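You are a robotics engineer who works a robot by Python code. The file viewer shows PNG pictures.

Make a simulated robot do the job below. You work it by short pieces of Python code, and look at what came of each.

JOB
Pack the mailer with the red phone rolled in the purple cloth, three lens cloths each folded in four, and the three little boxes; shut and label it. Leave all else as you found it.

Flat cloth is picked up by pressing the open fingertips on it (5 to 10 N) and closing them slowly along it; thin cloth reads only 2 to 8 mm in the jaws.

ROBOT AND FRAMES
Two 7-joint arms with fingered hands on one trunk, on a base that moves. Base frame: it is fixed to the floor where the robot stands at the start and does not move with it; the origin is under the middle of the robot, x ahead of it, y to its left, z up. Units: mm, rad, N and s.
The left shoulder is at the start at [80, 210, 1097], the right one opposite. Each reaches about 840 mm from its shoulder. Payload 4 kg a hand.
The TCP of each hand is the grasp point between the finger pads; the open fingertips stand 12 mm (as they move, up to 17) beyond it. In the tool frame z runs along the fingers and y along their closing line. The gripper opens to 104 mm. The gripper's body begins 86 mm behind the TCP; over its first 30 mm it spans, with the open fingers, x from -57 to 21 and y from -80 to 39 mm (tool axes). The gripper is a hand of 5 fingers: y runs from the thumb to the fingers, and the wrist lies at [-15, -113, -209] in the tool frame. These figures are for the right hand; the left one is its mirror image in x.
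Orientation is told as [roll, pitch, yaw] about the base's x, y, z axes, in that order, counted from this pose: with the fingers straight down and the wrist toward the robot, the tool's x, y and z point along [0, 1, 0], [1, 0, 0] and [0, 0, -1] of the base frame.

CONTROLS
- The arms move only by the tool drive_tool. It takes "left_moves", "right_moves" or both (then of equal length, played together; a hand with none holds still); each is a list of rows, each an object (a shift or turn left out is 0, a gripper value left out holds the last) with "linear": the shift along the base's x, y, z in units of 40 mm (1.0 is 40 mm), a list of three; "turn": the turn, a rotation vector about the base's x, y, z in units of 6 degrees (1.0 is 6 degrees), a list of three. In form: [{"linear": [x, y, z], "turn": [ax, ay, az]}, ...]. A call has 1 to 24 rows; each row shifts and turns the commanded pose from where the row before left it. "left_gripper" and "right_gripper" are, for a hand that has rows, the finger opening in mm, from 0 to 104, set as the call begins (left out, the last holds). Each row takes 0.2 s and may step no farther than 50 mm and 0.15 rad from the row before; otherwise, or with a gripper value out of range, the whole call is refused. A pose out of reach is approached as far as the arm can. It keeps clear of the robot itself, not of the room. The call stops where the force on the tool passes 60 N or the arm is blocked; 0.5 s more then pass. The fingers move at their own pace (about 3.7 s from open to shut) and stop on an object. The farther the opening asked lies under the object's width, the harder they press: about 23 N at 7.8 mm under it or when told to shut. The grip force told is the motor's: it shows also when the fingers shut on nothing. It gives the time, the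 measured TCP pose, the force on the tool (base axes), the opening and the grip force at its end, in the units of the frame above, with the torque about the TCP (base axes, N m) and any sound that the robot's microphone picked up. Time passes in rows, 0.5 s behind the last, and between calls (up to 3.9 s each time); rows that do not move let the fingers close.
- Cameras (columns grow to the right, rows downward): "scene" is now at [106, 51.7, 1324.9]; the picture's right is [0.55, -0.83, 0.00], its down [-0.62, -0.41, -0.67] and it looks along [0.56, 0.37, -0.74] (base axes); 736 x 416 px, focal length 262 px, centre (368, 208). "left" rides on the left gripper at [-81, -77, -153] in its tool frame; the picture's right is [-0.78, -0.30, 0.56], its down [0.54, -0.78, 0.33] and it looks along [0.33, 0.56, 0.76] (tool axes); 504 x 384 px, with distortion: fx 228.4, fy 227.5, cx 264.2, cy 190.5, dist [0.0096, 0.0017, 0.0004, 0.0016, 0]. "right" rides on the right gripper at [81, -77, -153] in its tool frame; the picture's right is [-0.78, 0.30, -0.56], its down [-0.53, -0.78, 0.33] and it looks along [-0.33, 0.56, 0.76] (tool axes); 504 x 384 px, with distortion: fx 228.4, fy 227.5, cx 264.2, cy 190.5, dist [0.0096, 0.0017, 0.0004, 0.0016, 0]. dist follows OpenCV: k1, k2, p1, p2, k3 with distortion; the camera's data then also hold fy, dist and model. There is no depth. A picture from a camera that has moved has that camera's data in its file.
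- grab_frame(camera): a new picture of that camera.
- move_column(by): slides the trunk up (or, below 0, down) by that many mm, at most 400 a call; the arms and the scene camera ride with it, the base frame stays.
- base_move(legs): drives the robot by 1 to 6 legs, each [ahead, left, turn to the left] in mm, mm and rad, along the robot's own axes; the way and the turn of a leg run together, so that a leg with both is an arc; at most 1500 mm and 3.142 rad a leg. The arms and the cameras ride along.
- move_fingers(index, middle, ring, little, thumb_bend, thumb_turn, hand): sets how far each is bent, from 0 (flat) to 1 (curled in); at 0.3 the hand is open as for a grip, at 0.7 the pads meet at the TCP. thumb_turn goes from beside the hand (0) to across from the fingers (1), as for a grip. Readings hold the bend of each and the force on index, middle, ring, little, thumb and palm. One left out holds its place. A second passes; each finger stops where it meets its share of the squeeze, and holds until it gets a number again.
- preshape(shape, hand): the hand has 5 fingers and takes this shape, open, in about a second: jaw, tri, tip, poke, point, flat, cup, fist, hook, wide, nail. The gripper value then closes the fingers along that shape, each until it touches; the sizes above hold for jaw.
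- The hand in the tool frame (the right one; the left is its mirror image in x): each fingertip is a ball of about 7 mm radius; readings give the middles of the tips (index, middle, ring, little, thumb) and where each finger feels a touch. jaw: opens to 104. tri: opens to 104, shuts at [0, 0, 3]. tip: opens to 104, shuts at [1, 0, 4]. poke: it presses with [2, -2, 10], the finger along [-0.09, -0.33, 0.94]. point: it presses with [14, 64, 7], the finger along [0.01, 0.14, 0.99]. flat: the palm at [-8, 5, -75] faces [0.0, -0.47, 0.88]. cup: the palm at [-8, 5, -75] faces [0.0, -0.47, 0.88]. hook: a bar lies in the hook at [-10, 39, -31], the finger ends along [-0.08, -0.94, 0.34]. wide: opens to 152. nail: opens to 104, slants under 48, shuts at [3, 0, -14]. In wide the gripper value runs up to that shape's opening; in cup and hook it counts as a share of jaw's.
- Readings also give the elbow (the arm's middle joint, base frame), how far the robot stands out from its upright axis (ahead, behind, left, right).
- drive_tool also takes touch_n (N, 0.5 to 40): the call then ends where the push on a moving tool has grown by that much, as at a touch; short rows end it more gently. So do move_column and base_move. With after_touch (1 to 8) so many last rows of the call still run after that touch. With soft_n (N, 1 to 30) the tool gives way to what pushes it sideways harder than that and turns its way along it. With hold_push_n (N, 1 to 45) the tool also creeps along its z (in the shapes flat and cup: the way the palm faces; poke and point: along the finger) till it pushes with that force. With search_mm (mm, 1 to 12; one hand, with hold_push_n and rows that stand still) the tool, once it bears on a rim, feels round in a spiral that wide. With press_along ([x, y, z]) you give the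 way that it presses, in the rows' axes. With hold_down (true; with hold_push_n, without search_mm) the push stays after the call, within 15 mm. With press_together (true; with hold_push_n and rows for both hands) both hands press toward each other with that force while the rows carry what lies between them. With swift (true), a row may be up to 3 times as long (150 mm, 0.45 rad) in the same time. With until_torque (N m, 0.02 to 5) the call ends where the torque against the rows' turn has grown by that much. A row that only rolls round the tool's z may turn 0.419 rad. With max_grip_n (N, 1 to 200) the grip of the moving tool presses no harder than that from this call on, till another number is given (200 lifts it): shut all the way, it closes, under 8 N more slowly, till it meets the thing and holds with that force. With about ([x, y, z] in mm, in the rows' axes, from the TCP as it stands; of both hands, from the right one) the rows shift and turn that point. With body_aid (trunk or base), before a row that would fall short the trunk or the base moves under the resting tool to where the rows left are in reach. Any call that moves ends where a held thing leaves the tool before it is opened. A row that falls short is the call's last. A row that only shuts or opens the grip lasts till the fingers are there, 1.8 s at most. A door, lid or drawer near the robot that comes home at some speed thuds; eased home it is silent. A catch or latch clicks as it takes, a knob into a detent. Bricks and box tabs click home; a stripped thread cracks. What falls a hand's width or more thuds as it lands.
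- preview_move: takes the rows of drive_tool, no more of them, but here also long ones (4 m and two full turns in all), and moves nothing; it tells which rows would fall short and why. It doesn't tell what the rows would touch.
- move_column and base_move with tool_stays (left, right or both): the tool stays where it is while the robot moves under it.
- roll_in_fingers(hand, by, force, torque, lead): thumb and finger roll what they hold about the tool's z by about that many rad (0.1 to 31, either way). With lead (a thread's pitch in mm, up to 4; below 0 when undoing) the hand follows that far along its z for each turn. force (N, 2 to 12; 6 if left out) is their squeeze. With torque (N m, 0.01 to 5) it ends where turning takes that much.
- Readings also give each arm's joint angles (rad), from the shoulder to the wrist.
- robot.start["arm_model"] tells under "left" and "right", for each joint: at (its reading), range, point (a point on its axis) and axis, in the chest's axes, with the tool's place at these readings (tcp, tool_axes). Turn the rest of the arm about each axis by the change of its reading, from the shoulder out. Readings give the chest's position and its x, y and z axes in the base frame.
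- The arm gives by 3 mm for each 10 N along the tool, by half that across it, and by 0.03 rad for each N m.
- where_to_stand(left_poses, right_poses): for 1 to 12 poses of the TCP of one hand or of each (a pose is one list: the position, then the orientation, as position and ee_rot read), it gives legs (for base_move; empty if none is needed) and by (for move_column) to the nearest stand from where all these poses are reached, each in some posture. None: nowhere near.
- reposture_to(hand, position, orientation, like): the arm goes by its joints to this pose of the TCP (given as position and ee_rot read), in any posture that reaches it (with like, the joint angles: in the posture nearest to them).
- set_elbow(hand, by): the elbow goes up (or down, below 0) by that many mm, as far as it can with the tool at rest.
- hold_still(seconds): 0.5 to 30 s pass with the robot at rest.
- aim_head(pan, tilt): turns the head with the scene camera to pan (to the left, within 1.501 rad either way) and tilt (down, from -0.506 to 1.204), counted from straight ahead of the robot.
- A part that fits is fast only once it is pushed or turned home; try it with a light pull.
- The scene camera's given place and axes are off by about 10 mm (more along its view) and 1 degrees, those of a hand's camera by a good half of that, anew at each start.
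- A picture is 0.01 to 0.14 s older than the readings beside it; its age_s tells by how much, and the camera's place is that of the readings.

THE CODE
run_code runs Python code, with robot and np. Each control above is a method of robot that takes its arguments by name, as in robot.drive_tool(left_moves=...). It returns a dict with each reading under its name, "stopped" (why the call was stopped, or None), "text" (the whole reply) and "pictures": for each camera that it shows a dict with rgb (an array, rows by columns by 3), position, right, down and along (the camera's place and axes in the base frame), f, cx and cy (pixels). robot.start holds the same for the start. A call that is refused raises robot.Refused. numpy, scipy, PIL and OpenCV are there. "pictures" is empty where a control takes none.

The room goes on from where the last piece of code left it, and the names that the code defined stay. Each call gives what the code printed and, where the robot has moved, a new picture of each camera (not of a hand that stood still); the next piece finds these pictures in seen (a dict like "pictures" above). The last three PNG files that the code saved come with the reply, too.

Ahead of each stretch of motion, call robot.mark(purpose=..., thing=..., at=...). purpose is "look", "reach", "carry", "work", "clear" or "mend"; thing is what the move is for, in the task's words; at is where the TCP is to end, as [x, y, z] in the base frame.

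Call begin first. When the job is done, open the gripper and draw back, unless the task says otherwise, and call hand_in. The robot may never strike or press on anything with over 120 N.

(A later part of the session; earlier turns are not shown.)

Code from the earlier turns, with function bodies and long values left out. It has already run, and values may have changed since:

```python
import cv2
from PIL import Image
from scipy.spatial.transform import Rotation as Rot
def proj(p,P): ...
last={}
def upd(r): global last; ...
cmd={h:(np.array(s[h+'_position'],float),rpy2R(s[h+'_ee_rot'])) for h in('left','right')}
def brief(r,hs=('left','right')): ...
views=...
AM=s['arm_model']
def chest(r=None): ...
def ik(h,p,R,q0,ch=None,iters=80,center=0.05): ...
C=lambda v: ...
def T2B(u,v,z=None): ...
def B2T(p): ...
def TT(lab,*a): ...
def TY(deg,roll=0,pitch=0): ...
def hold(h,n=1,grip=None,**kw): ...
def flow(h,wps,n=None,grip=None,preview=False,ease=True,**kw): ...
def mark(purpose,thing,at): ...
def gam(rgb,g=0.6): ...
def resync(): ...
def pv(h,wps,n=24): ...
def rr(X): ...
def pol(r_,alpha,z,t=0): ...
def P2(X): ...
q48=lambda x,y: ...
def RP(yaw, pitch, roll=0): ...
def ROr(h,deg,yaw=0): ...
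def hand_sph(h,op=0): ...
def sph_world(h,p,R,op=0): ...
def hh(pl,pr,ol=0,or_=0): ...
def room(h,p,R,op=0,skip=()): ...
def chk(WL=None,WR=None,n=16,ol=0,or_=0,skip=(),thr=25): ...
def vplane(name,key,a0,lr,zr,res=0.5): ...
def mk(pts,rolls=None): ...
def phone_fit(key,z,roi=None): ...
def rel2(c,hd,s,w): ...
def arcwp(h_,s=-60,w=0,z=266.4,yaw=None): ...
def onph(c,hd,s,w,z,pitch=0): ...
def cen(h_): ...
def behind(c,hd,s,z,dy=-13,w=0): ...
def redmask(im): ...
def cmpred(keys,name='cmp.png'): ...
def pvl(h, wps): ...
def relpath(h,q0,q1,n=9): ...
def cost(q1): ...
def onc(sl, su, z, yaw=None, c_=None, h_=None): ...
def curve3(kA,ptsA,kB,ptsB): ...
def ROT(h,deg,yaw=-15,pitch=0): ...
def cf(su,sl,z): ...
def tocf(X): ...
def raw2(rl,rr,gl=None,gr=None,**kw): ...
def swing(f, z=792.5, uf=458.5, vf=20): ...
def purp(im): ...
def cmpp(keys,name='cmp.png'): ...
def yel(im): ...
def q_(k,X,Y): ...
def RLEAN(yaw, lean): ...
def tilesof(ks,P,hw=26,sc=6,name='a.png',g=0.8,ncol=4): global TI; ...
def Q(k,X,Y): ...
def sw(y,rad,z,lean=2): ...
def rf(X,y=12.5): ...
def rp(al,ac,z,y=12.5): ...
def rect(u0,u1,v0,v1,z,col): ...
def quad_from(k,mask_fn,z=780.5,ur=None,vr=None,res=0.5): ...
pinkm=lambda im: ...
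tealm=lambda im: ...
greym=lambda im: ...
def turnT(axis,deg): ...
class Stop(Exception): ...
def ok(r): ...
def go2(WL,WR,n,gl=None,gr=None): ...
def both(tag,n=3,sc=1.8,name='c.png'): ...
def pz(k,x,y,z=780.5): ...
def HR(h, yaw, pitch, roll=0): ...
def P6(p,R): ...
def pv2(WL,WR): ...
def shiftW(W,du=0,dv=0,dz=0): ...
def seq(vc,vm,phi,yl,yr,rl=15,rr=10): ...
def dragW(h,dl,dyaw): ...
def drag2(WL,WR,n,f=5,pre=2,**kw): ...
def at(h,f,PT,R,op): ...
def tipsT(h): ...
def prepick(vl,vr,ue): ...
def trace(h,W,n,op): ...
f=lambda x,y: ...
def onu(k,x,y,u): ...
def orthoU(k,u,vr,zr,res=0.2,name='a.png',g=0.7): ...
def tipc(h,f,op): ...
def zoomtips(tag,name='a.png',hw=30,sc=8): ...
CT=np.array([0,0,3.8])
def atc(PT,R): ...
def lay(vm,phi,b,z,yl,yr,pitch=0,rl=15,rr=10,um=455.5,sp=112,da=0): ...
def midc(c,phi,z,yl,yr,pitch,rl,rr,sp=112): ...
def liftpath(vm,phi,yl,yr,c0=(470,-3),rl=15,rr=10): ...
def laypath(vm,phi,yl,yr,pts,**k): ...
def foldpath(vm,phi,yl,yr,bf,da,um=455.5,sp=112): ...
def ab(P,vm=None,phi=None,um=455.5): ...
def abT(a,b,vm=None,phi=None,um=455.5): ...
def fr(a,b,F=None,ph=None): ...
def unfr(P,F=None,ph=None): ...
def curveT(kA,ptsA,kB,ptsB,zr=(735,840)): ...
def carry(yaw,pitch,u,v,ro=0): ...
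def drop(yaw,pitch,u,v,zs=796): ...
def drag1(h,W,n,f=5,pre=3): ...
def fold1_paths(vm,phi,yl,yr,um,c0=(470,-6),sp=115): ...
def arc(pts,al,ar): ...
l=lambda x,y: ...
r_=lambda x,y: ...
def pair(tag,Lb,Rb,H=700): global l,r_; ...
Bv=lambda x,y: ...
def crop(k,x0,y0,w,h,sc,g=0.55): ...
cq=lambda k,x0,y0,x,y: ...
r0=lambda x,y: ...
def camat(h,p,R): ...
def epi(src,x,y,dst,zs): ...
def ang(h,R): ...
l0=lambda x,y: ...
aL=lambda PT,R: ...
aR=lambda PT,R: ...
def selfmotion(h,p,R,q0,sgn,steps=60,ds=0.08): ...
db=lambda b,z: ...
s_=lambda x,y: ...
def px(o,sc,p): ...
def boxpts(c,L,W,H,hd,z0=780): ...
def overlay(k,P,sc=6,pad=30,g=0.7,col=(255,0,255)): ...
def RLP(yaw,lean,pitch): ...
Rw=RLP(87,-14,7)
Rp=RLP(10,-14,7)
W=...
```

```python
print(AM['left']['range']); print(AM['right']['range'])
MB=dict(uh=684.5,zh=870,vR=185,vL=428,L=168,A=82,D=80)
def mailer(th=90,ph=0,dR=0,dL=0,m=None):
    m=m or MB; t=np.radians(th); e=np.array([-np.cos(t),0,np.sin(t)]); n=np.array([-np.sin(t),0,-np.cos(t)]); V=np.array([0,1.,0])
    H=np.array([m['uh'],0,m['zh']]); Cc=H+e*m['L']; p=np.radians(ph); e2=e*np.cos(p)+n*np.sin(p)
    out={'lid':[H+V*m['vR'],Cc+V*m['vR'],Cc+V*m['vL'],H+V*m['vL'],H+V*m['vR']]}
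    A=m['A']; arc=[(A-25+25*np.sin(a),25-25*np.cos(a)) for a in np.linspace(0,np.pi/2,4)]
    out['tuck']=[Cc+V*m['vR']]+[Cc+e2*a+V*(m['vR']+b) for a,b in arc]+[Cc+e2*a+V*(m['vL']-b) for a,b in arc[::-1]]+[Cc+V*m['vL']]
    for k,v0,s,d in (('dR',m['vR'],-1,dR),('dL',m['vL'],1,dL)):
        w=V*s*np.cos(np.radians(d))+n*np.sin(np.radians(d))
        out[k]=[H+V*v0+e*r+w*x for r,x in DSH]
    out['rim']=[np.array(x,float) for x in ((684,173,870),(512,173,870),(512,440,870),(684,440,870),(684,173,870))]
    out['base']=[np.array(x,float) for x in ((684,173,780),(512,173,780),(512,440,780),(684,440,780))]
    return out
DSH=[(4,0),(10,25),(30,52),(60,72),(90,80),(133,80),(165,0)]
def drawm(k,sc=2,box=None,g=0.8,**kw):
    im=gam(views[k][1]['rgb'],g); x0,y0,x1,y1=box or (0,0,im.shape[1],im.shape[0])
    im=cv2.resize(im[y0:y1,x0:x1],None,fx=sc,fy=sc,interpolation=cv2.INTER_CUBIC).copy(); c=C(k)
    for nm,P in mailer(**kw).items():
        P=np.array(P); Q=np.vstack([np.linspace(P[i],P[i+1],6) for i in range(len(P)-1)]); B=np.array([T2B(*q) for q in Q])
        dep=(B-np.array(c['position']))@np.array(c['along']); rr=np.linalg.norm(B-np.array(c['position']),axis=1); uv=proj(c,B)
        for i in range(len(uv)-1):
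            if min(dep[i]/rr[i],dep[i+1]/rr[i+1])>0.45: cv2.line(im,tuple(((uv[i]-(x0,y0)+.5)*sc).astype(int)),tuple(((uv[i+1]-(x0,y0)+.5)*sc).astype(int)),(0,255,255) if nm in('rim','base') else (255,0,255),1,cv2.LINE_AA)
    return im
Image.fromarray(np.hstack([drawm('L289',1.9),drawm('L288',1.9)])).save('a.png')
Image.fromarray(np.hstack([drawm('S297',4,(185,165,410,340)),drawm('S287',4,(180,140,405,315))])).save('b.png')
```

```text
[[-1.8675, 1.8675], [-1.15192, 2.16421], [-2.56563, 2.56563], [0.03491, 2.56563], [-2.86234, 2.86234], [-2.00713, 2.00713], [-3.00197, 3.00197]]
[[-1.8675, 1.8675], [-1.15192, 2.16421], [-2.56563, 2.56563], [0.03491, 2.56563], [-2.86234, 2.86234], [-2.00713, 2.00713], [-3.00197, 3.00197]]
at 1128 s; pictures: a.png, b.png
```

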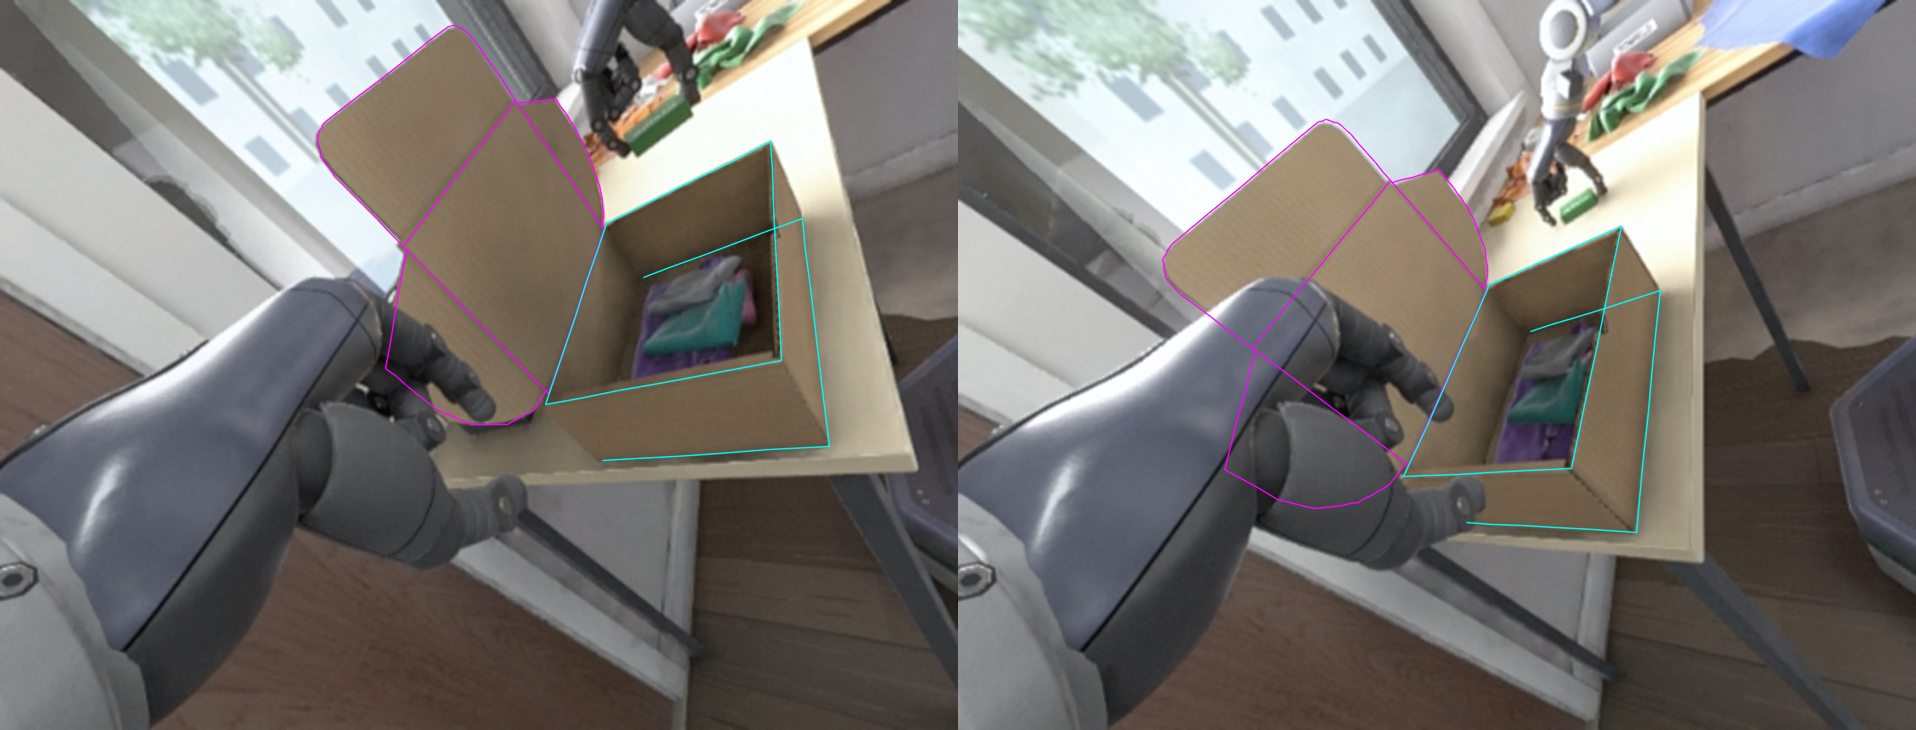

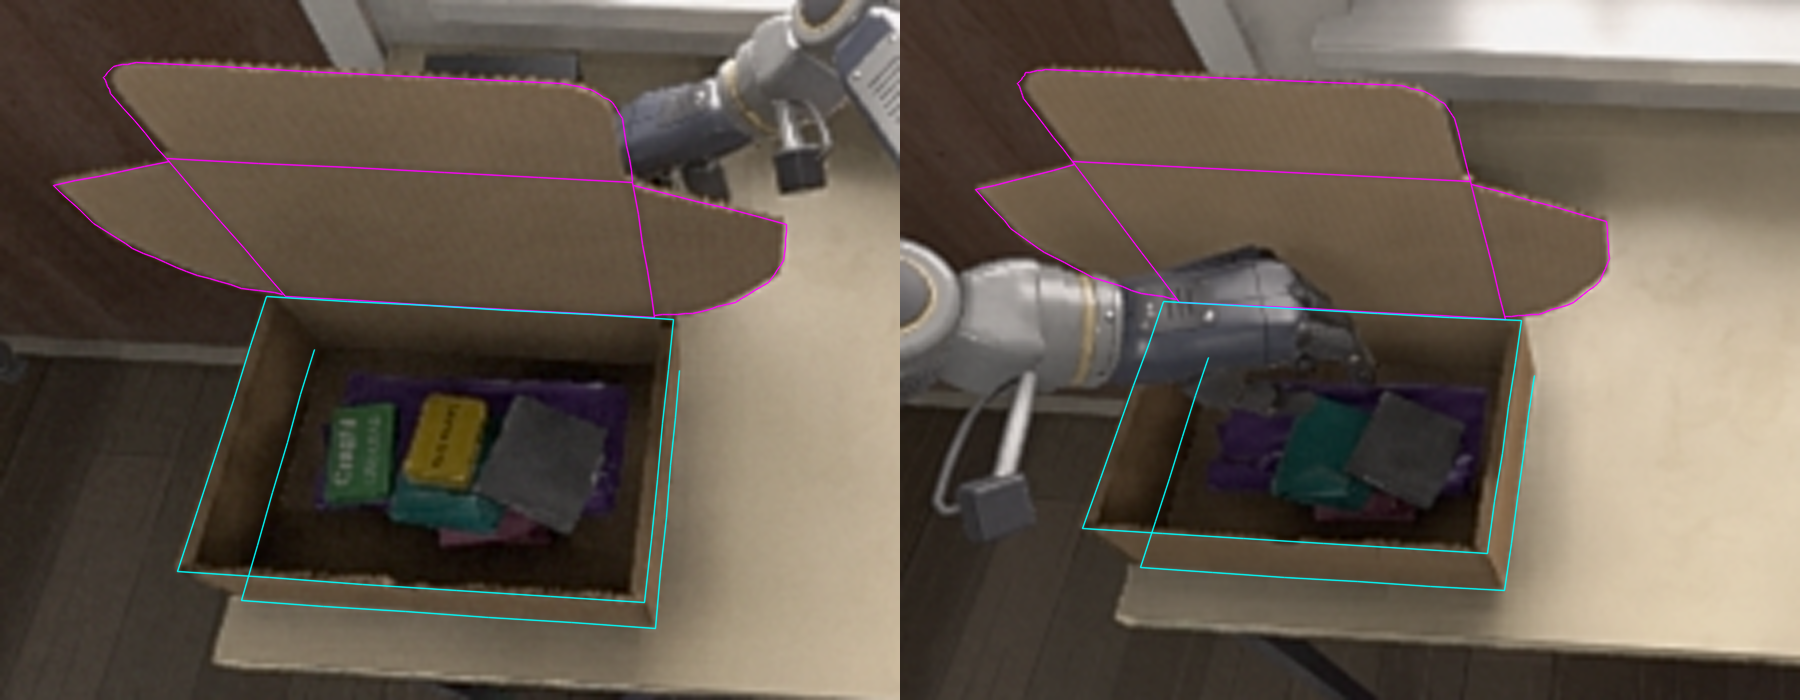

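```python
cp0,cR0=chest(); print(B2T(cp0))
baseT=lambda: B2T([*last['robot x, y, heading'][:2],0])
def chat(u,v,dz=0):
    b=baseT(); return (cp0+T2B(u,v,0)-T2B(b[0],b[1],0)+np.array([0,0,dz]),cR0)
def track(h,poses,q0,ch,show=True,sub=4):
    q=np.array(q0,float); out=[]; prev=None
    for p,R in poses:
        seq=[(p,R)] if prev is None else [(prev[0]+(p-prev[0])*s,Rot.from_rotvec(Rot.from_matrix(R@prev[1].T).as_rotvec()*s).as_matrix()@prev[1]) for s in np.linspace(0,1,sub+1)[1:]]
        for pp,RR in seq: q,err,mg,j,el,wr=ik(h,pp,RR,q,ch,iters=30 if prev is not None else 80,center=0.02)
        prev=(p,R); out.append((round(err),round(mg,2),j,q.round(2),B2T(el).round(),B2T(wr).round()))
        if show: print('   ',*out[-1])
    return out
Vb=T2B(0,1,0)-T2B(0,0,0); Ub=T2B(1,0,0)-T2B(0,0,0)
def RV(deg): return Rot.from_rotvec(-Vb*np.radians(deg)).as_matrix()   # pitch forward about v
def tuckpt(ph,a,v,th=90):
    t=np.radians(th); e=np.array([-np.cos(t),0,np.sin(t)]); n=np.array([-np.sin(t),0,-np.cos(t)]); p=np.radians(ph)
    return np.array([MB['uh'],v,MB['zh']])+e*MB['L']+a*(e*np.cos(p)+n*np.sin(p))
print(np.abs(RV(30)@TY(0)-HR('right',0,30)).max())
qR=[0.47,-0.07,-0.37,1.7,0.36,-1.1,-0.55]
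for b in ((170,300,0),(170,300,45),(130,300,45),(200,300,45)):
  for roll in (0,30):
    print(b,roll)
    P=[(T2B(*tuckpt(ph,60,290)),RV(20+ph*0.58)@HR('right',0,0,roll)) for ph in (0,65,130)]
    track('right',P,qR,chat(*b))
```

```text
[ 300.8  113.4 1289.9]
1.1102230246251565e-16
(170, 300, 0) 0
    0 0.38 6 [-0.1  0.6 -0.6  1.9 -0.3 -1.6  0.7] [ 405.   99. 1034.] [ 506.  275. 1256.]
    0 0.66 4 [ 0.  -0.2 -0.8  1.9 -1.6 -0.8  1.4] [182.  77. 997.] [ 393.  275. 1079.]
    0 0.3 5 [-0.3  0.1 -0.5  1.  -2.6 -1.4  2.5] [247.  81. 990.] [441. 275. 867.]
(170, 300, 0) 30
    0 0.57 4 [ 0.2  0.4 -0.6  2.   0.2 -1.2  0.6] [ 342.   60. 1006.] [ 518.  172. 1222.]
    0 0.6 4 [-0.5 -0.3  0.   2.   0.7  0.  -0.4] [ 155.   47. 1007.] [ 423.  172. 1060.]
    0 0.77 1 [-1.1 -0.1  0.7  1.1 -0.1  1.2  0.1] [221.  69. 991.] [476. 172. 870.]
(170, 300, 45) 0
    0 0.52 6 [-0.1  0.5 -0.7  1.9 -0.4 -1.5  0.7] [ 373.   87. 1062.] [ 506.  275. 1256.]
    0 0.79 4 [-0.  -0.2 -0.8  1.8 -1.8 -0.7  1.6] [ 169.   77. 1045.] [ 393.  275. 1079.]
    0 0.41 6 [-0.3  0.1 -0.6  0.8 -2.5 -1.6  2.5] [ 278.   88. 1036.] [441. 275. 867.]
(170, 300, 45) 30
    0 0.62 4 [ 0.2  0.3 -0.6  1.9  0.2 -1.   0.5] [ 304.   67. 1041.] [ 518.  172. 1222.]
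    0 0.74 4 [-0.8 -0.3  0.3  1.8  0.7  0.2 -0.4] [ 168.   13. 1056.] [ 423.  172. 1060.]
    0 0.61 6 [-1.1  0.1  0.8  0.9 -0.2  1.4  0.1] [ 236.   99. 1035.] [476. 172. 870.]
(130, 300, 45) 0
    0 0.59 6 [-0.1  0.6 -0.6  1.7 -0.3 -1.4  0.7] [ 356.   89. 1074.] [ 506.  275. 1256.]
    0 0.86 4 [ 0.1 -0.1 -0.8  1.7 -1.7 -0.7  1.6] [ 169.   79. 1037.] [ 393.  275. 1079.]
    0 0.38 6 [-0.2  0.3 -0.9  0.7 -2.2 -1.6  2.5] [ 286.   89. 1045.] [441. 275. 867.]
(130, 300, 45) 30
    0 0.76 4 [ 0.2  0.4 -0.6  1.8  0.2 -1.   0.5] [ 298.   63. 1050.] [ 518.  172. 1222.]
    0 0.61 1 [-1.2 -0.2  0.7  1.7  0.8  0.2 -0.4] [ 168.   13. 1047.] [ 423.  172. 1060.]
    0 0.53 6 [-1.   0.3  1.1  0.8 -0.7  1.5  0.3] [ 231.  160. 1044.] [476. 172. 870.]
(200, 300, 45) 0
    0 0.47 6 [-0.1  0.4 -0.7  1.9 -0.4 -1.5  0.7] [ 387.   86. 1055.] [ 506.  275. 1256.]
    0 0.74 4 [-0.1 -0.3 -0.7  1.8 -1.9 -0.8  1.6] [ 175.   70. 1053.] [ 393.  275. 1079.]
    0 0.36 5 [-0.5  0.1 -0.5  0.9 -2.5 -1.6  2.5] [ 281.   83. 1034.] [441. 275. 867.]
(200, 300, 45) 30
    0 0.52 4 [ 0.3  0.2 -0.6  2.   0.1 -1.1  0.5] [ 305.   72. 1036.] [ 518.  172. 1222.]
    0 0.69 4 [-0.6 -0.4  0.1  1.9  0.6  0.3 -0.3] [ 168.   13. 1066.] [ 423.  172. 1060.]
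    0 0.62 6 [-0.9 -0.1  0.5  1.  -0.1  1.4  0.1] [ 249.   68. 1037.] [476. 172. 870.]
at 1128 s; pictures: none, as the robot has not moved
```

```python
def dustpt(h,d,ph,r,th=90,off=9):
    t=np.radians(th); e=np.array([-np.cos(t),0,np.sin(t)]); n=np.array([-np.sin(t),0,-np.cos(t)]); V=np.array([0,1.,0]); s=-1 if h=='right' else 1; p=np.radians(ph)
    w=V*s*np.cos(p)+n*np.sin(p); o=-n*np.cos(p)+V*s*np.sin(p)
    return np.array([MB['uh'],MB['vR'] if s<0 else MB['vL'],MB['zh']])+e*r+w*d+o*off
qL=last['left_joint angles']
for b in ((180,300,0),(180,300,45),(220,300,45)):
    print('=====',b); ch=chat(*b)
    P=[(T2B(*tuckpt(ph,60,255)),RV(pt)@HR('right',0,0,10)) for ph,pt in ((0,28),(50,45),(95,66))]
    o=track('right',P,qR,ch)
    print(' dust R'); P=[(T2B(*dustpt('right',60,ph,85)),HR('right',yw,45)) for ph,yw in ((0,75),(70,70),(135,55))]
    track('right',P,o[0][3],ch)
    print(' dust L'); P=[(T2B(*dustpt('left',60,ph,85)),HR('left',-yw,45)) for ph,yw in ((0,75),(70,70),(135,55))]
    track('left',P,qL,ch)
```

```text
===== (180, 300, 0)
    0 0.47 4 [ 0.1  0.3 -0.7  2.1 -0.2 -1.3  0.6] [ 341.   66. 1002.] [ 489.  204. 1224.]
    0 0.4 4 [ 0.2 -0.2 -0.7  2.2 -0.7 -0.6  0.6] [ 170.   96. 1002.] [ 414.  204. 1140.]
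    0 0.38 2 [ 0.9 -0.8 -0.7  1.9 -1.   0.6  0.5] [ 105.  251. 1086.] [ 393.  204. 1012.]
 dust R
    0 0.42 6 [ 0.8  0.6 -0.6  1.   1.7 -1.6 -1.7] [ 359.  -19. 1030.] [ 649.  -99. 1023.]
    0 0.45 6 [ 1.   0.3 -0.7  1.4  1.6 -1.6 -1.6] [283.  30. 997.] [ 567.  -64. 1023.]
    0 0.76 6 [ 0.9 -0.1 -0.7  1.6  1.4 -1.2 -1.5] [230. 108. 991.] [ 517.   26. 1023.]
 dust L
    151 0.01 1 [-1.9 -0.9  1.6  1.   2.5 -1.3 -1.9] [ 303.  740. 1101.] [ 590.  786. 1023.]
    0 0.12 1 [-1.8 -0.6  1.6  1.4  2.1 -1.2 -1.7] [ 267.  684. 1044.] [ 567.  677. 1023.]
    0 0.56 1 [-1.3 -0.2  1.4  1.6  1.6 -1.  -1.5] [ 217.  582. 1000.] [ 517.  587. 1023.]
===== (180, 300, 45)
    0 0.53 4 [ 0.2  0.2 -0.7  2.  -0.3 -1.1  0.6] [ 295.   70. 1038.] [ 489.  204. 1224.]
    0 0.51 4 [ 0.3 -0.3 -0.7  2.1 -0.8 -0.4  0.7] [ 141.  110. 1058.] [ 414.  204. 1140.]
    0 0.43 2 [ 0.9 -0.7 -0.7  1.7 -0.9  0.7  0.4] [ 116.  247. 1120.] [ 393.  204. 1012.]
 dust R
    0 0.4 6 [ 0.7  0.6 -0.5  0.8  1.7 -1.6 -1.8] [ 367.   -7. 1073.] [ 649.  -99. 1023.]
    0 0.44 6 [ 0.9  0.2 -0.6  1.2  1.6 -1.6 -1.7] [ 285.   40. 1040.] [ 567.  -64. 1023.]
    0 0.78 6 [ 0.8 -0.1 -0.6  1.5  1.4 -1.2 -1.6] [ 228.  108. 1036.] [ 517.   26. 1023.]
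 dust L
    187 0.01 1 [-1.9 -0.8  1.6  0.9  2.5 -1.3 -2. ] [ 301.  731. 1135.] [ 571.  801. 1023.]
    0 0.08 1 [-1.8 -0.6  1.6  1.2  2.1 -1.2 -1.8] [ 273.  676. 1084.] [ 567.  676. 1023.]
    0 0.62 1 [-1.2 -0.2  1.3  1.5  1.7 -1.  -1.6] [ 218.  567. 1042.] [ 517.  587. 1023.]
===== (220, 300, 45)
    0 0.41 4 [ 0.3  0.  -0.8  2.2 -0.4 -1.1  0.6] [ 293.   77. 1035.] [ 489.  204. 1224.]
    0 0.43 4 [ 0.3 -0.6 -0.7  2.1 -0.8 -0.3  0.6] [ 127.  133. 1091.] [ 414.  204. 1140.]
    0 0.36 2 [ 0.7 -0.8 -0.6  1.7 -0.8  0.8  0.3] [ 120.  230. 1136.] [ 393.  204. 1012.]
 dust R
    0 0.29 6 [ 0.6  0.4 -0.2  1.   1.5 -1.7 -1.8] [ 377.   26. 1053.] [ 649.  -99. 1023.]
    0 0.31 6 [ 0.8  0.1 -0.3  1.4  1.4 -1.7 -1.7] [ 302.   77. 1035.] [ 567.  -64. 1023.]
    0 0.69 6 [ 0.7 -0.2 -0.3  1.6  1.4 -1.3 -1.7] [ 238.  134. 1044.] [ 517.   26. 1023.]
 dust L
    85 0.01 1 [-1.9 -0.8  1.6  1.   2.3 -1.3 -1.9] [ 336.  714. 1117.] [ 619.  753. 1023.]
    0 0.34 1 [-1.5 -0.5  1.6  1.3  2.  -1.3 -1.8] [ 271.  647. 1068.] [ 567.  677. 1023.]
    0 0.85 2 [-0.8 -0.3  0.9  1.6  1.8 -1.  -1.7] [ 218.  578. 1053.] [ 517.  587. 1023.]
at 1128 s; pictures: none, as the robot has not moved
```

```python
def ptip(h): return np.array([14. if h=='right' else -14.,63,0])
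def atp(h,PT,R): return (T2B(*PT)-R@ptip(h),R)
for b in ((180,300,0),(180,300,45),(215,305,20)):
    print('=====',b); ch=chat(*b)
    for pt in (40,):
        print(' dust R'); P=[atp('right',dustpt('right',60,ph,90),HR('right',yw,pt)) for ph,yw in ((0,62),(70,55),(135,42))]
        track('right',P,qR,ch)
        print(' dust L'); P=[atp('left',dustpt('left',60,ph,90),HR('left',-yw,pt)) for ph,yw in ((0,62),(70,55),(135,42))]
        track('left',P,qL,ch)
```

```text
===== (180, 300, 0)
 dust R
    0 0.44 6 [ 0.8  0.4 -0.3  1.1  1.5 -1.6 -1.6] [ 328.   16. 1007.] [ 592. -127. 1007.]
    0 0.45 6 [ 0.9  0.1 -0.3  1.5  1.4 -1.6 -1.6] [252.  88. 989.] [ 500.  -81. 1007.]
    0 0.81 4 [ 0.8 -0.3 -0.3  1.8  1.3 -1.2 -1.5] [ 185.  153. 1005.] [ 455.   19. 1007.]
 dust L
    17 0.01 1 [-1.9 -0.8  1.7  1.1  2.2 -1.2 -1.8] [ 295.  710. 1068.] [ 587.  748. 1007.]
    0 0.54 1 [-1.3 -0.5  1.5  1.5  1.8 -1.2 -1.6] [ 206.  635. 1021.] [ 500.  694. 1007.]
    0 0.77 2 [-0.7 -0.4  0.8  1.7  1.6 -0.8 -1.5] [ 154.  583. 1017.] [ 455.  594. 1007.]
===== (180, 300, 45)
 dust R
    0 0.46 6 [ 0.7  0.4 -0.3  0.9  1.4 -1.5 -1.8] [ 332.   17. 1054.] [ 592. -127. 1007.]
    0 0.48 6 [ 0.9  0.1 -0.3  1.4  1.4 -1.5 -1.7] [ 253.   88. 1034.] [ 500.  -81. 1007.]
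    0 0.86 6 [ 0.8 -0.2 -0.3  1.6  1.3 -1.1 -1.7] [ 187.  150. 1049.] [ 455.   19. 1007.]
 dust L
    62 0.01 1 [-1.9 -0.7  1.7  0.9  2.3 -1.2 -1.9] [ 294.  709. 1112.] [ 570.  767. 1007.]
    0 0.5 1 [-1.4 -0.4  1.5  1.3  1.9 -1.2 -1.7] [ 212.  628. 1062.] [ 500.  694. 1007.]
    0 0.81 2 [-0.7 -0.3  0.8  1.6  1.7 -0.8 -1.7] [ 159.  574. 1058.] [ 455.  594. 1007.]
===== (215, 305, 20)
 dust R
    0 0.37 6 [ 0.8  0.3 -0.2  1.1  1.4 -1.6 -1.7] [ 341.   38. 1019.] [ 592. -127. 1007.]
    0 0.36 6 [ 0.9 -0.  -0.2  1.5  1.3 -1.6 -1.7] [ 273.  115. 1011.] [ 500.  -81. 1007.]
    0 0.75 6 [ 0.8 -0.4 -0.2  1.8  1.3 -1.3 -1.7] [ 201.  178. 1035.] [ 455.   19. 1007.]
 dust L
    0 0.13 1 [-1.7 -0.6  1.7  1.1  2.1 -1.2 -1.8] [ 302.  691. 1066.] [ 592.  740. 1007.]
    0 0.74 6 [-1.  -0.4  1.3  1.5  1.7 -1.3 -1.7] [ 215.  603. 1033.] [ 500.  694. 1007.]
    0 0.7 2 [-0.5 -0.5  0.6  1.8  1.7 -0.8 -1.6] [ 157.  577. 1048.] [ 455.  594. 1007.]
at 1128 s; pictures: none, as the robot has not moved
```

```python
Rq=RV(20)@HR('right',0,0,20)
W=[(T2B(603,258,875),Rp),(T2B(585,215,945),RLP(8,-15,10)),(T2B(590,100,1010),Rq)]
g=flow('right',W,10,preview=True); chk(None,W,10,28,54)
if g:
    mark('clear','white little box',W[-1][0])
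    ok(flow('right',W,10,grip=None))
    both(300)
```

```text
10 rows, max step 33 mm 0.052 rad: every row is in reach
hand-hand min (221, 7, 25) row 0 | tcp dist [312, 301, 320, 364, 421, 460]
   left {}
   right {'back': ((8, 13), 0), 'rightw': ((15, 16), 0), 'lid': ((10, 13), 0), 'dustR': ((21, 13), 1)}
t 1131.6 stopped: None
right pos [575.1, 165.6, 1009.3] rot [0.344, -0.354, 0.114] F [-0.9, -0.3, 2.9] T [-0.45, 0.34, 0.16] open 53.9 grip 0.0 ff [0.1, 0.0, 0.1, 0.0, 0.0, 0.0] elb [177.0, -114.0, 1084.0]
  > right joints allow a turn about the tool's z of: [0.524, -1.745]
   T: [ 589.8  101.5 1009.3] q [-0.098, -0.766, -0.696, 2.388, -0.785, -0.717, 0.738]
at 1132 s; pictures: scene, right, c.png
```

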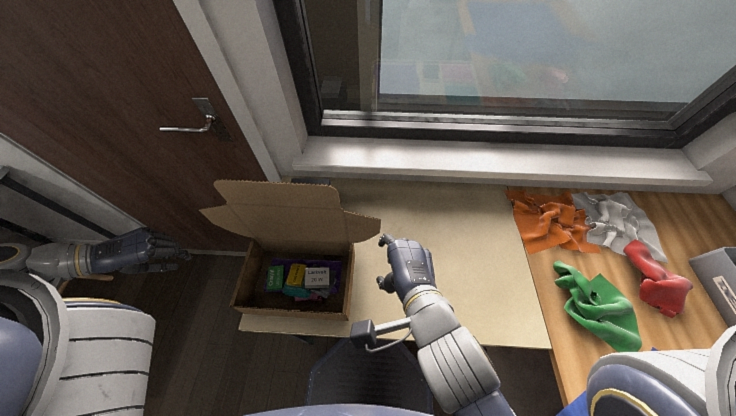

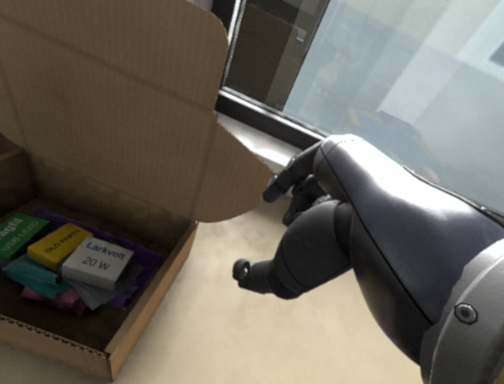

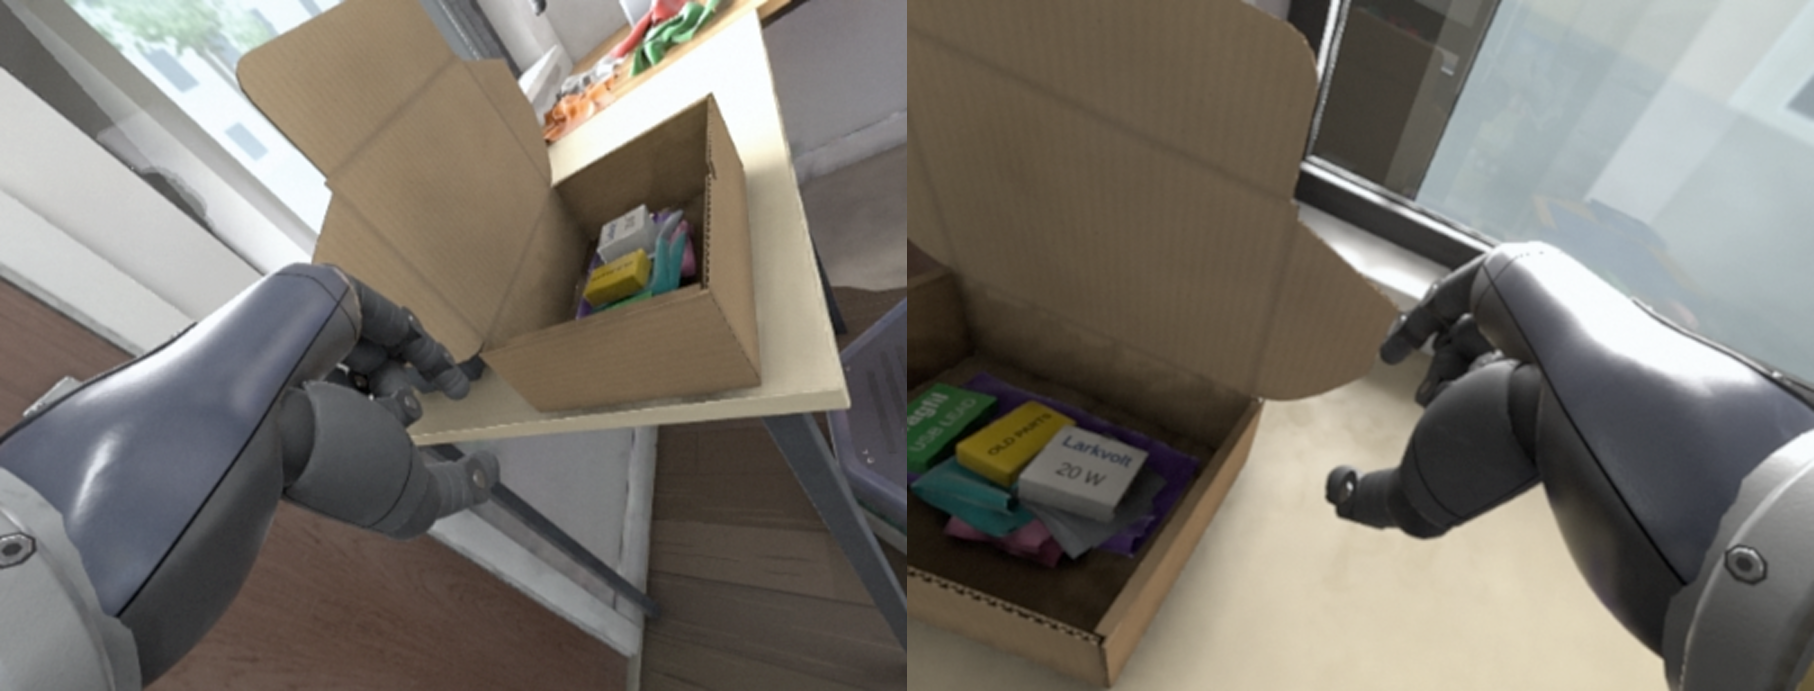

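```python
TT('stool seat',('R296',)+f(1395-907,62),('R297',)+f(1397-907,52),('S287',0/2.4,598/2.4))
print([pz('S287',55/2.4,600/2.4,z) for z in (450,650)],[pz('S287',62/2.4,375/2.4,z) for z in (750,900)], pz('S287',330/2.4,562/2.4,0))
print(B2T(last['left_elbow']), last['stands out'])
```

```text
stool seat [ 639.8 1628.2  502.6] [4.1, 14.5, 17.1]
[array([ 675.8, 1623.6,  450. ]), array([ 609.7, 1334.8,  650. ])] [array([ 967.2, 1488.7,  750. ]), array([ 843.4, 1215.4,  900. ])] [ 976.7 1606.6    0. ]
[ 278.8  547.7 1119. ] [340.0, 270.0, 680.0, 320.0]
at 1132 s; pictures: none, as the robot has not moved
```

```python
mark('reach','mailer lid (tuck flap)',T2B(685,255,1098))
r=upd(robot.base_move(legs=[[-130,194,0.0]])); brief(r); resync(); print(baseT(),last['robot x, y, heading'])
both(301)
for h in cmd: print(h,B2T(cmd[h][0]),ang(h,cmd[h][1]))
Image.fromarray(np.hstack([drawm('S301',3,(230,130,530,370)),drawm('R301',1.875)])).save('a.png')
```

```text
t 1134.0 stopped: None
left pos [375.6, 789.4, 930.6] rot [0.002, -0.44, -0.972] F [-0.1, -1.0, 0.9] T [0.12, -0.13, -0.02] open 28.6 grip 0.1 ff [0.1, 0.1, 0.0, 0.1, 0.1, 0.0] elb [66.0, 748.0, 1119.0]
right pos [424.2, 339.3, 1009.5] rot [0.344, -0.354, 0.114] F [1.0, 0.5, 3.1] T [-0.5, 0.43, 0.22] open 53.9 grip 0.1 ff [0.0, 0.0, 0.0, 0.1, 0.0, 0.0] elb [26.0, 58.0, 1084.0]
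[168.9 296.8   0. ] [135.3, 313.5, 0.111]
left [460.  743.4 930.6] [-61.9  25.2  -0.1]
right [ 458.9  290.7 1009.5] [ 7.3 21.4 18.4]
at 1134 s; pictures: scene, right, left, c.png, a.png
```

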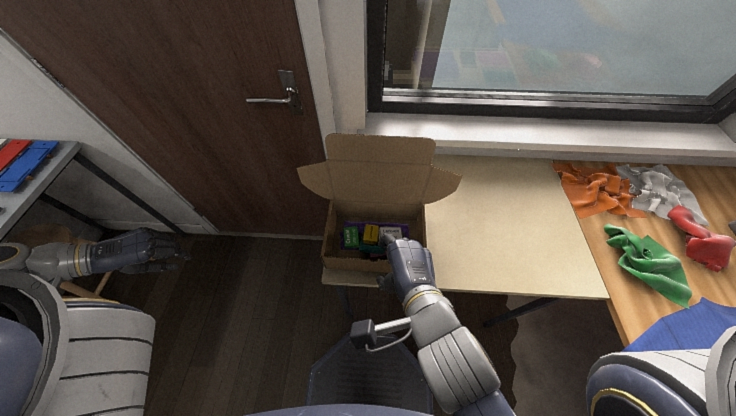

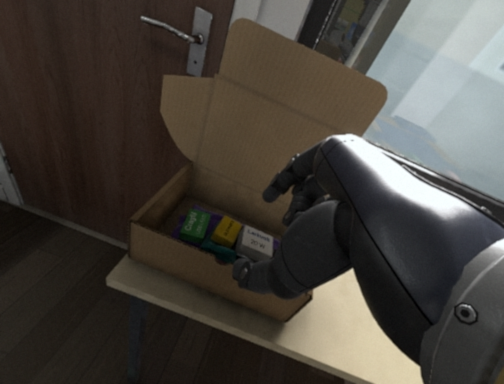

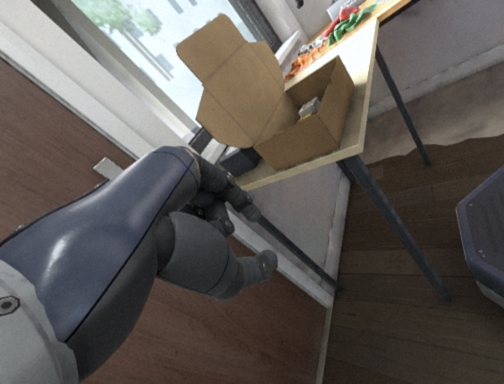

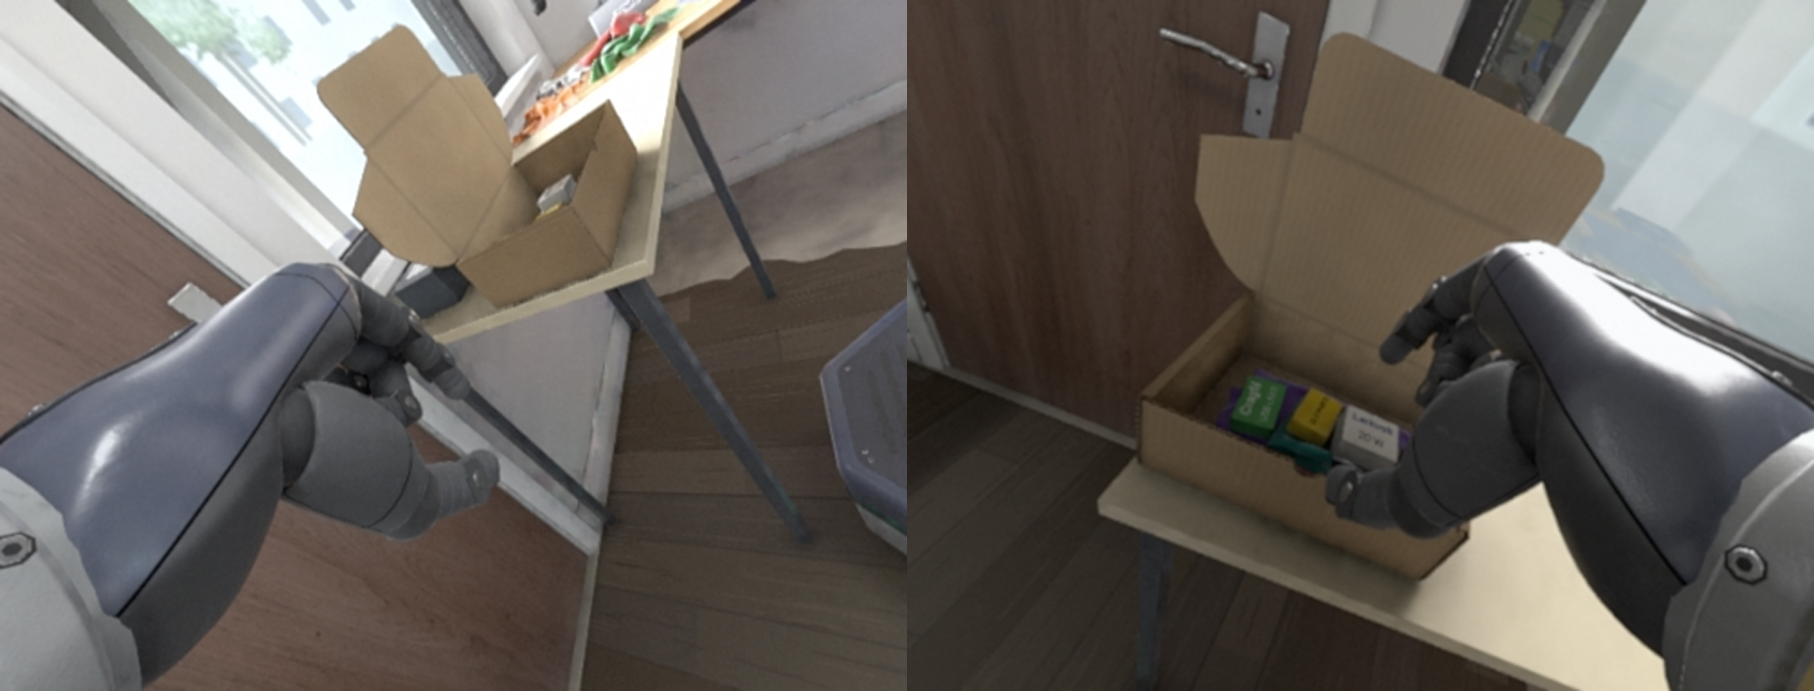

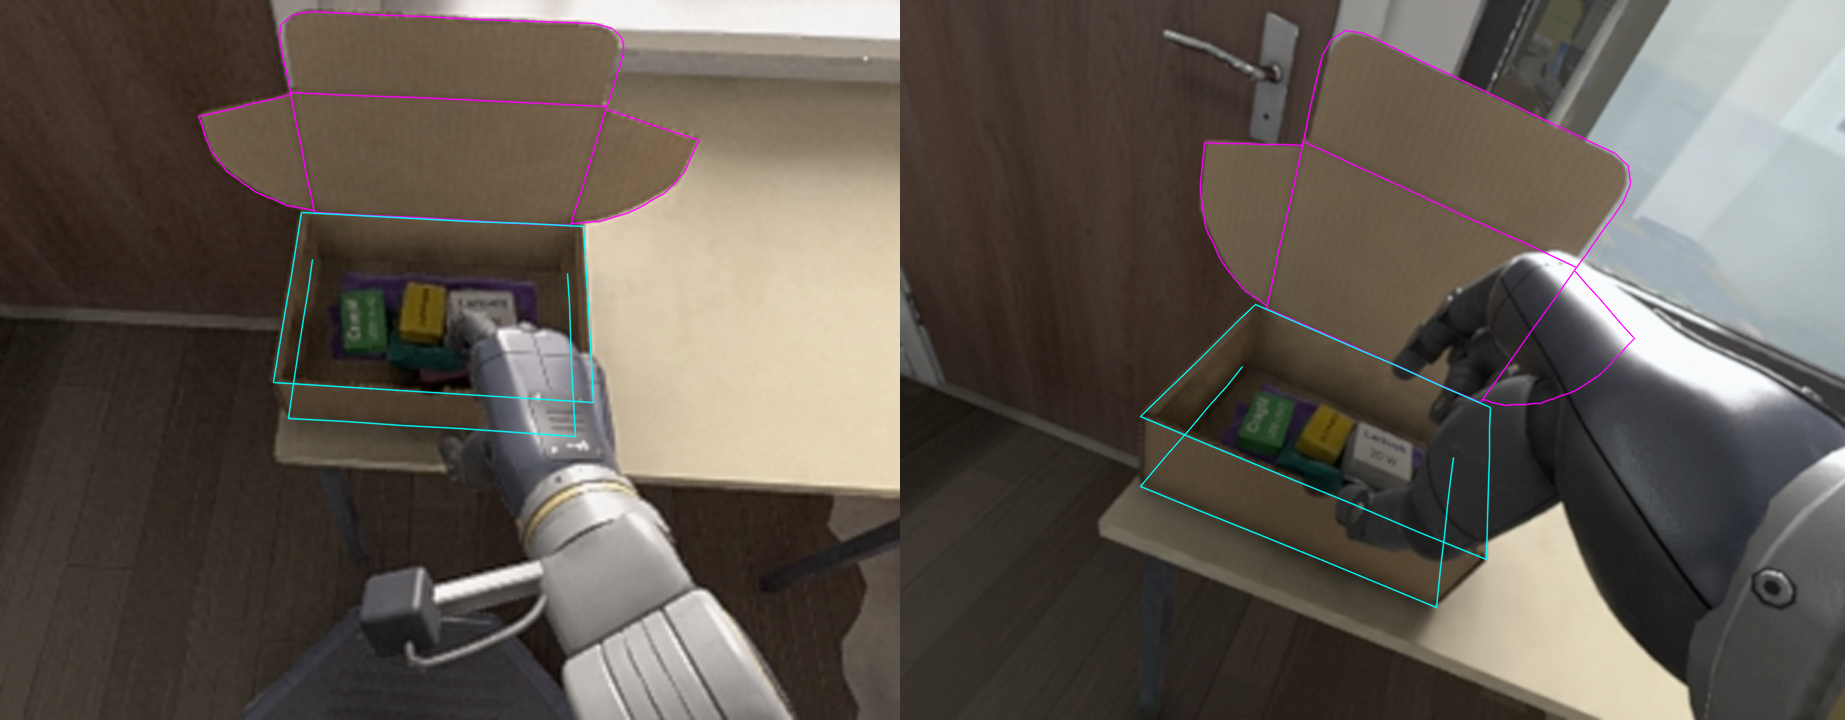

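```python
print(CT)
RT=lambda pt:RV(pt)@HR('right',0,0,15)
A0=66; V0=250
p0=tuckpt(0,A0,V0)
W=[atc((560,268,1095),RT(24)),atc((640,252,1142),RT(27)),atc((674,V0,1136),RT(28)),atc(p0,RT(28))]
flow('right',W,12,preview=True)
WF=[atc(tuckpt(ph,A0,V0),RT(28+ph*0.42)) for ph in range(15,100,16)]
print(pv('right',W+WF)); 
for w in W[1:]: print(B2T(w[0]+w[1]@tipc('right','index',34)),B2T(w[0]+w[1]@tipc('right','thumb',34)))
print(room('right',*WF[-1],4,skip=('lid',)))
```

```text
[0.  0.  3.8]
12 rows, max step 30 mm 0.022 rad: every row is in reach
every row is in reach
[ 661.6  253.  1153.1] [ 617.9  252.4 1131.2]
[ 695.4  251.  1147.5] [ 652.1  250.4 1124.8]
[ 705.9  251.  1115.5] [ 662.6  250.4 1092.8]
{'front': (126, 23), 'back': (157, 4), 'rightw': (126, 23), 'leftw': (197, 25), 'dustR': (56, 2), 'dustL': (172, 0), 'table': (189, 24), 'sill': (345, 2), 'wood': (485, 24), 'disp': (238, 4), 'label': (214, 4)}
at 1134 s; pictures: scene
```

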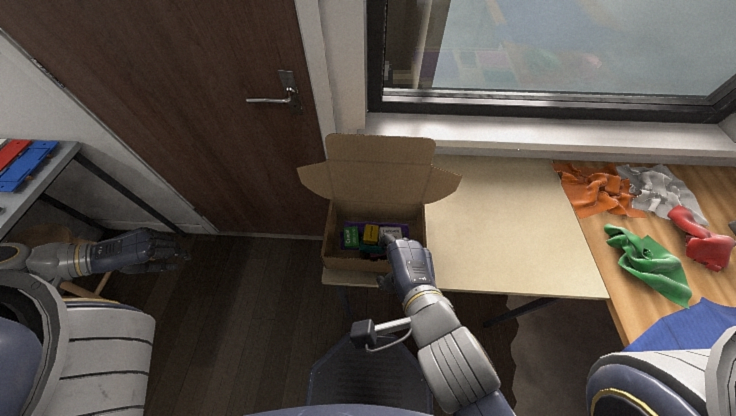

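```python
A0=64; p0=tuckpt(0,A0,V0)
W=[atc((560,268,1095),RT(24)),atc((640,252,1140),RT(27)),atc((675,V0,1133),RT(28)),atc(p0,RT(28))]
mark('reach','mailer tuck flap',W[-1][0])
ok(flow('right',W,12,grip=30))
both(302); print(tipsT('right'))
Image.fromarray(np.hstack([drawm('S302',3,(230,100,530,340)),drawm('L302',3.6,(130,0,380,200))])).save('a.png')
```

```text
t 1137.3 stopped: None
right pos [651.9, 322.5, 1105.9] rot [0.26, -0.485, 0.113] F [-0.6, 0.6, 2.1] T [-0.46, 0.26, 0.09] open 28.9 grip 0.1 ff [0.0, 0.0, 0.0, 0.0, 0.1, 0.0] elb [327.0, 90.0, 1003.0]
  > right joints allow a turn about the tool's z of: [3.665, -4.189]
   T: [ 683.4  249.  1105.9] q [0.264, 0.36, -0.705, 2.105, -0.072, -1.257, 0.559]
(array([ 705. ,  250. , 1112.5]), array([ 663.9,  249.9, 1092.6]))
at 1137 s; pictures: scene, right, c.png, a.png
```

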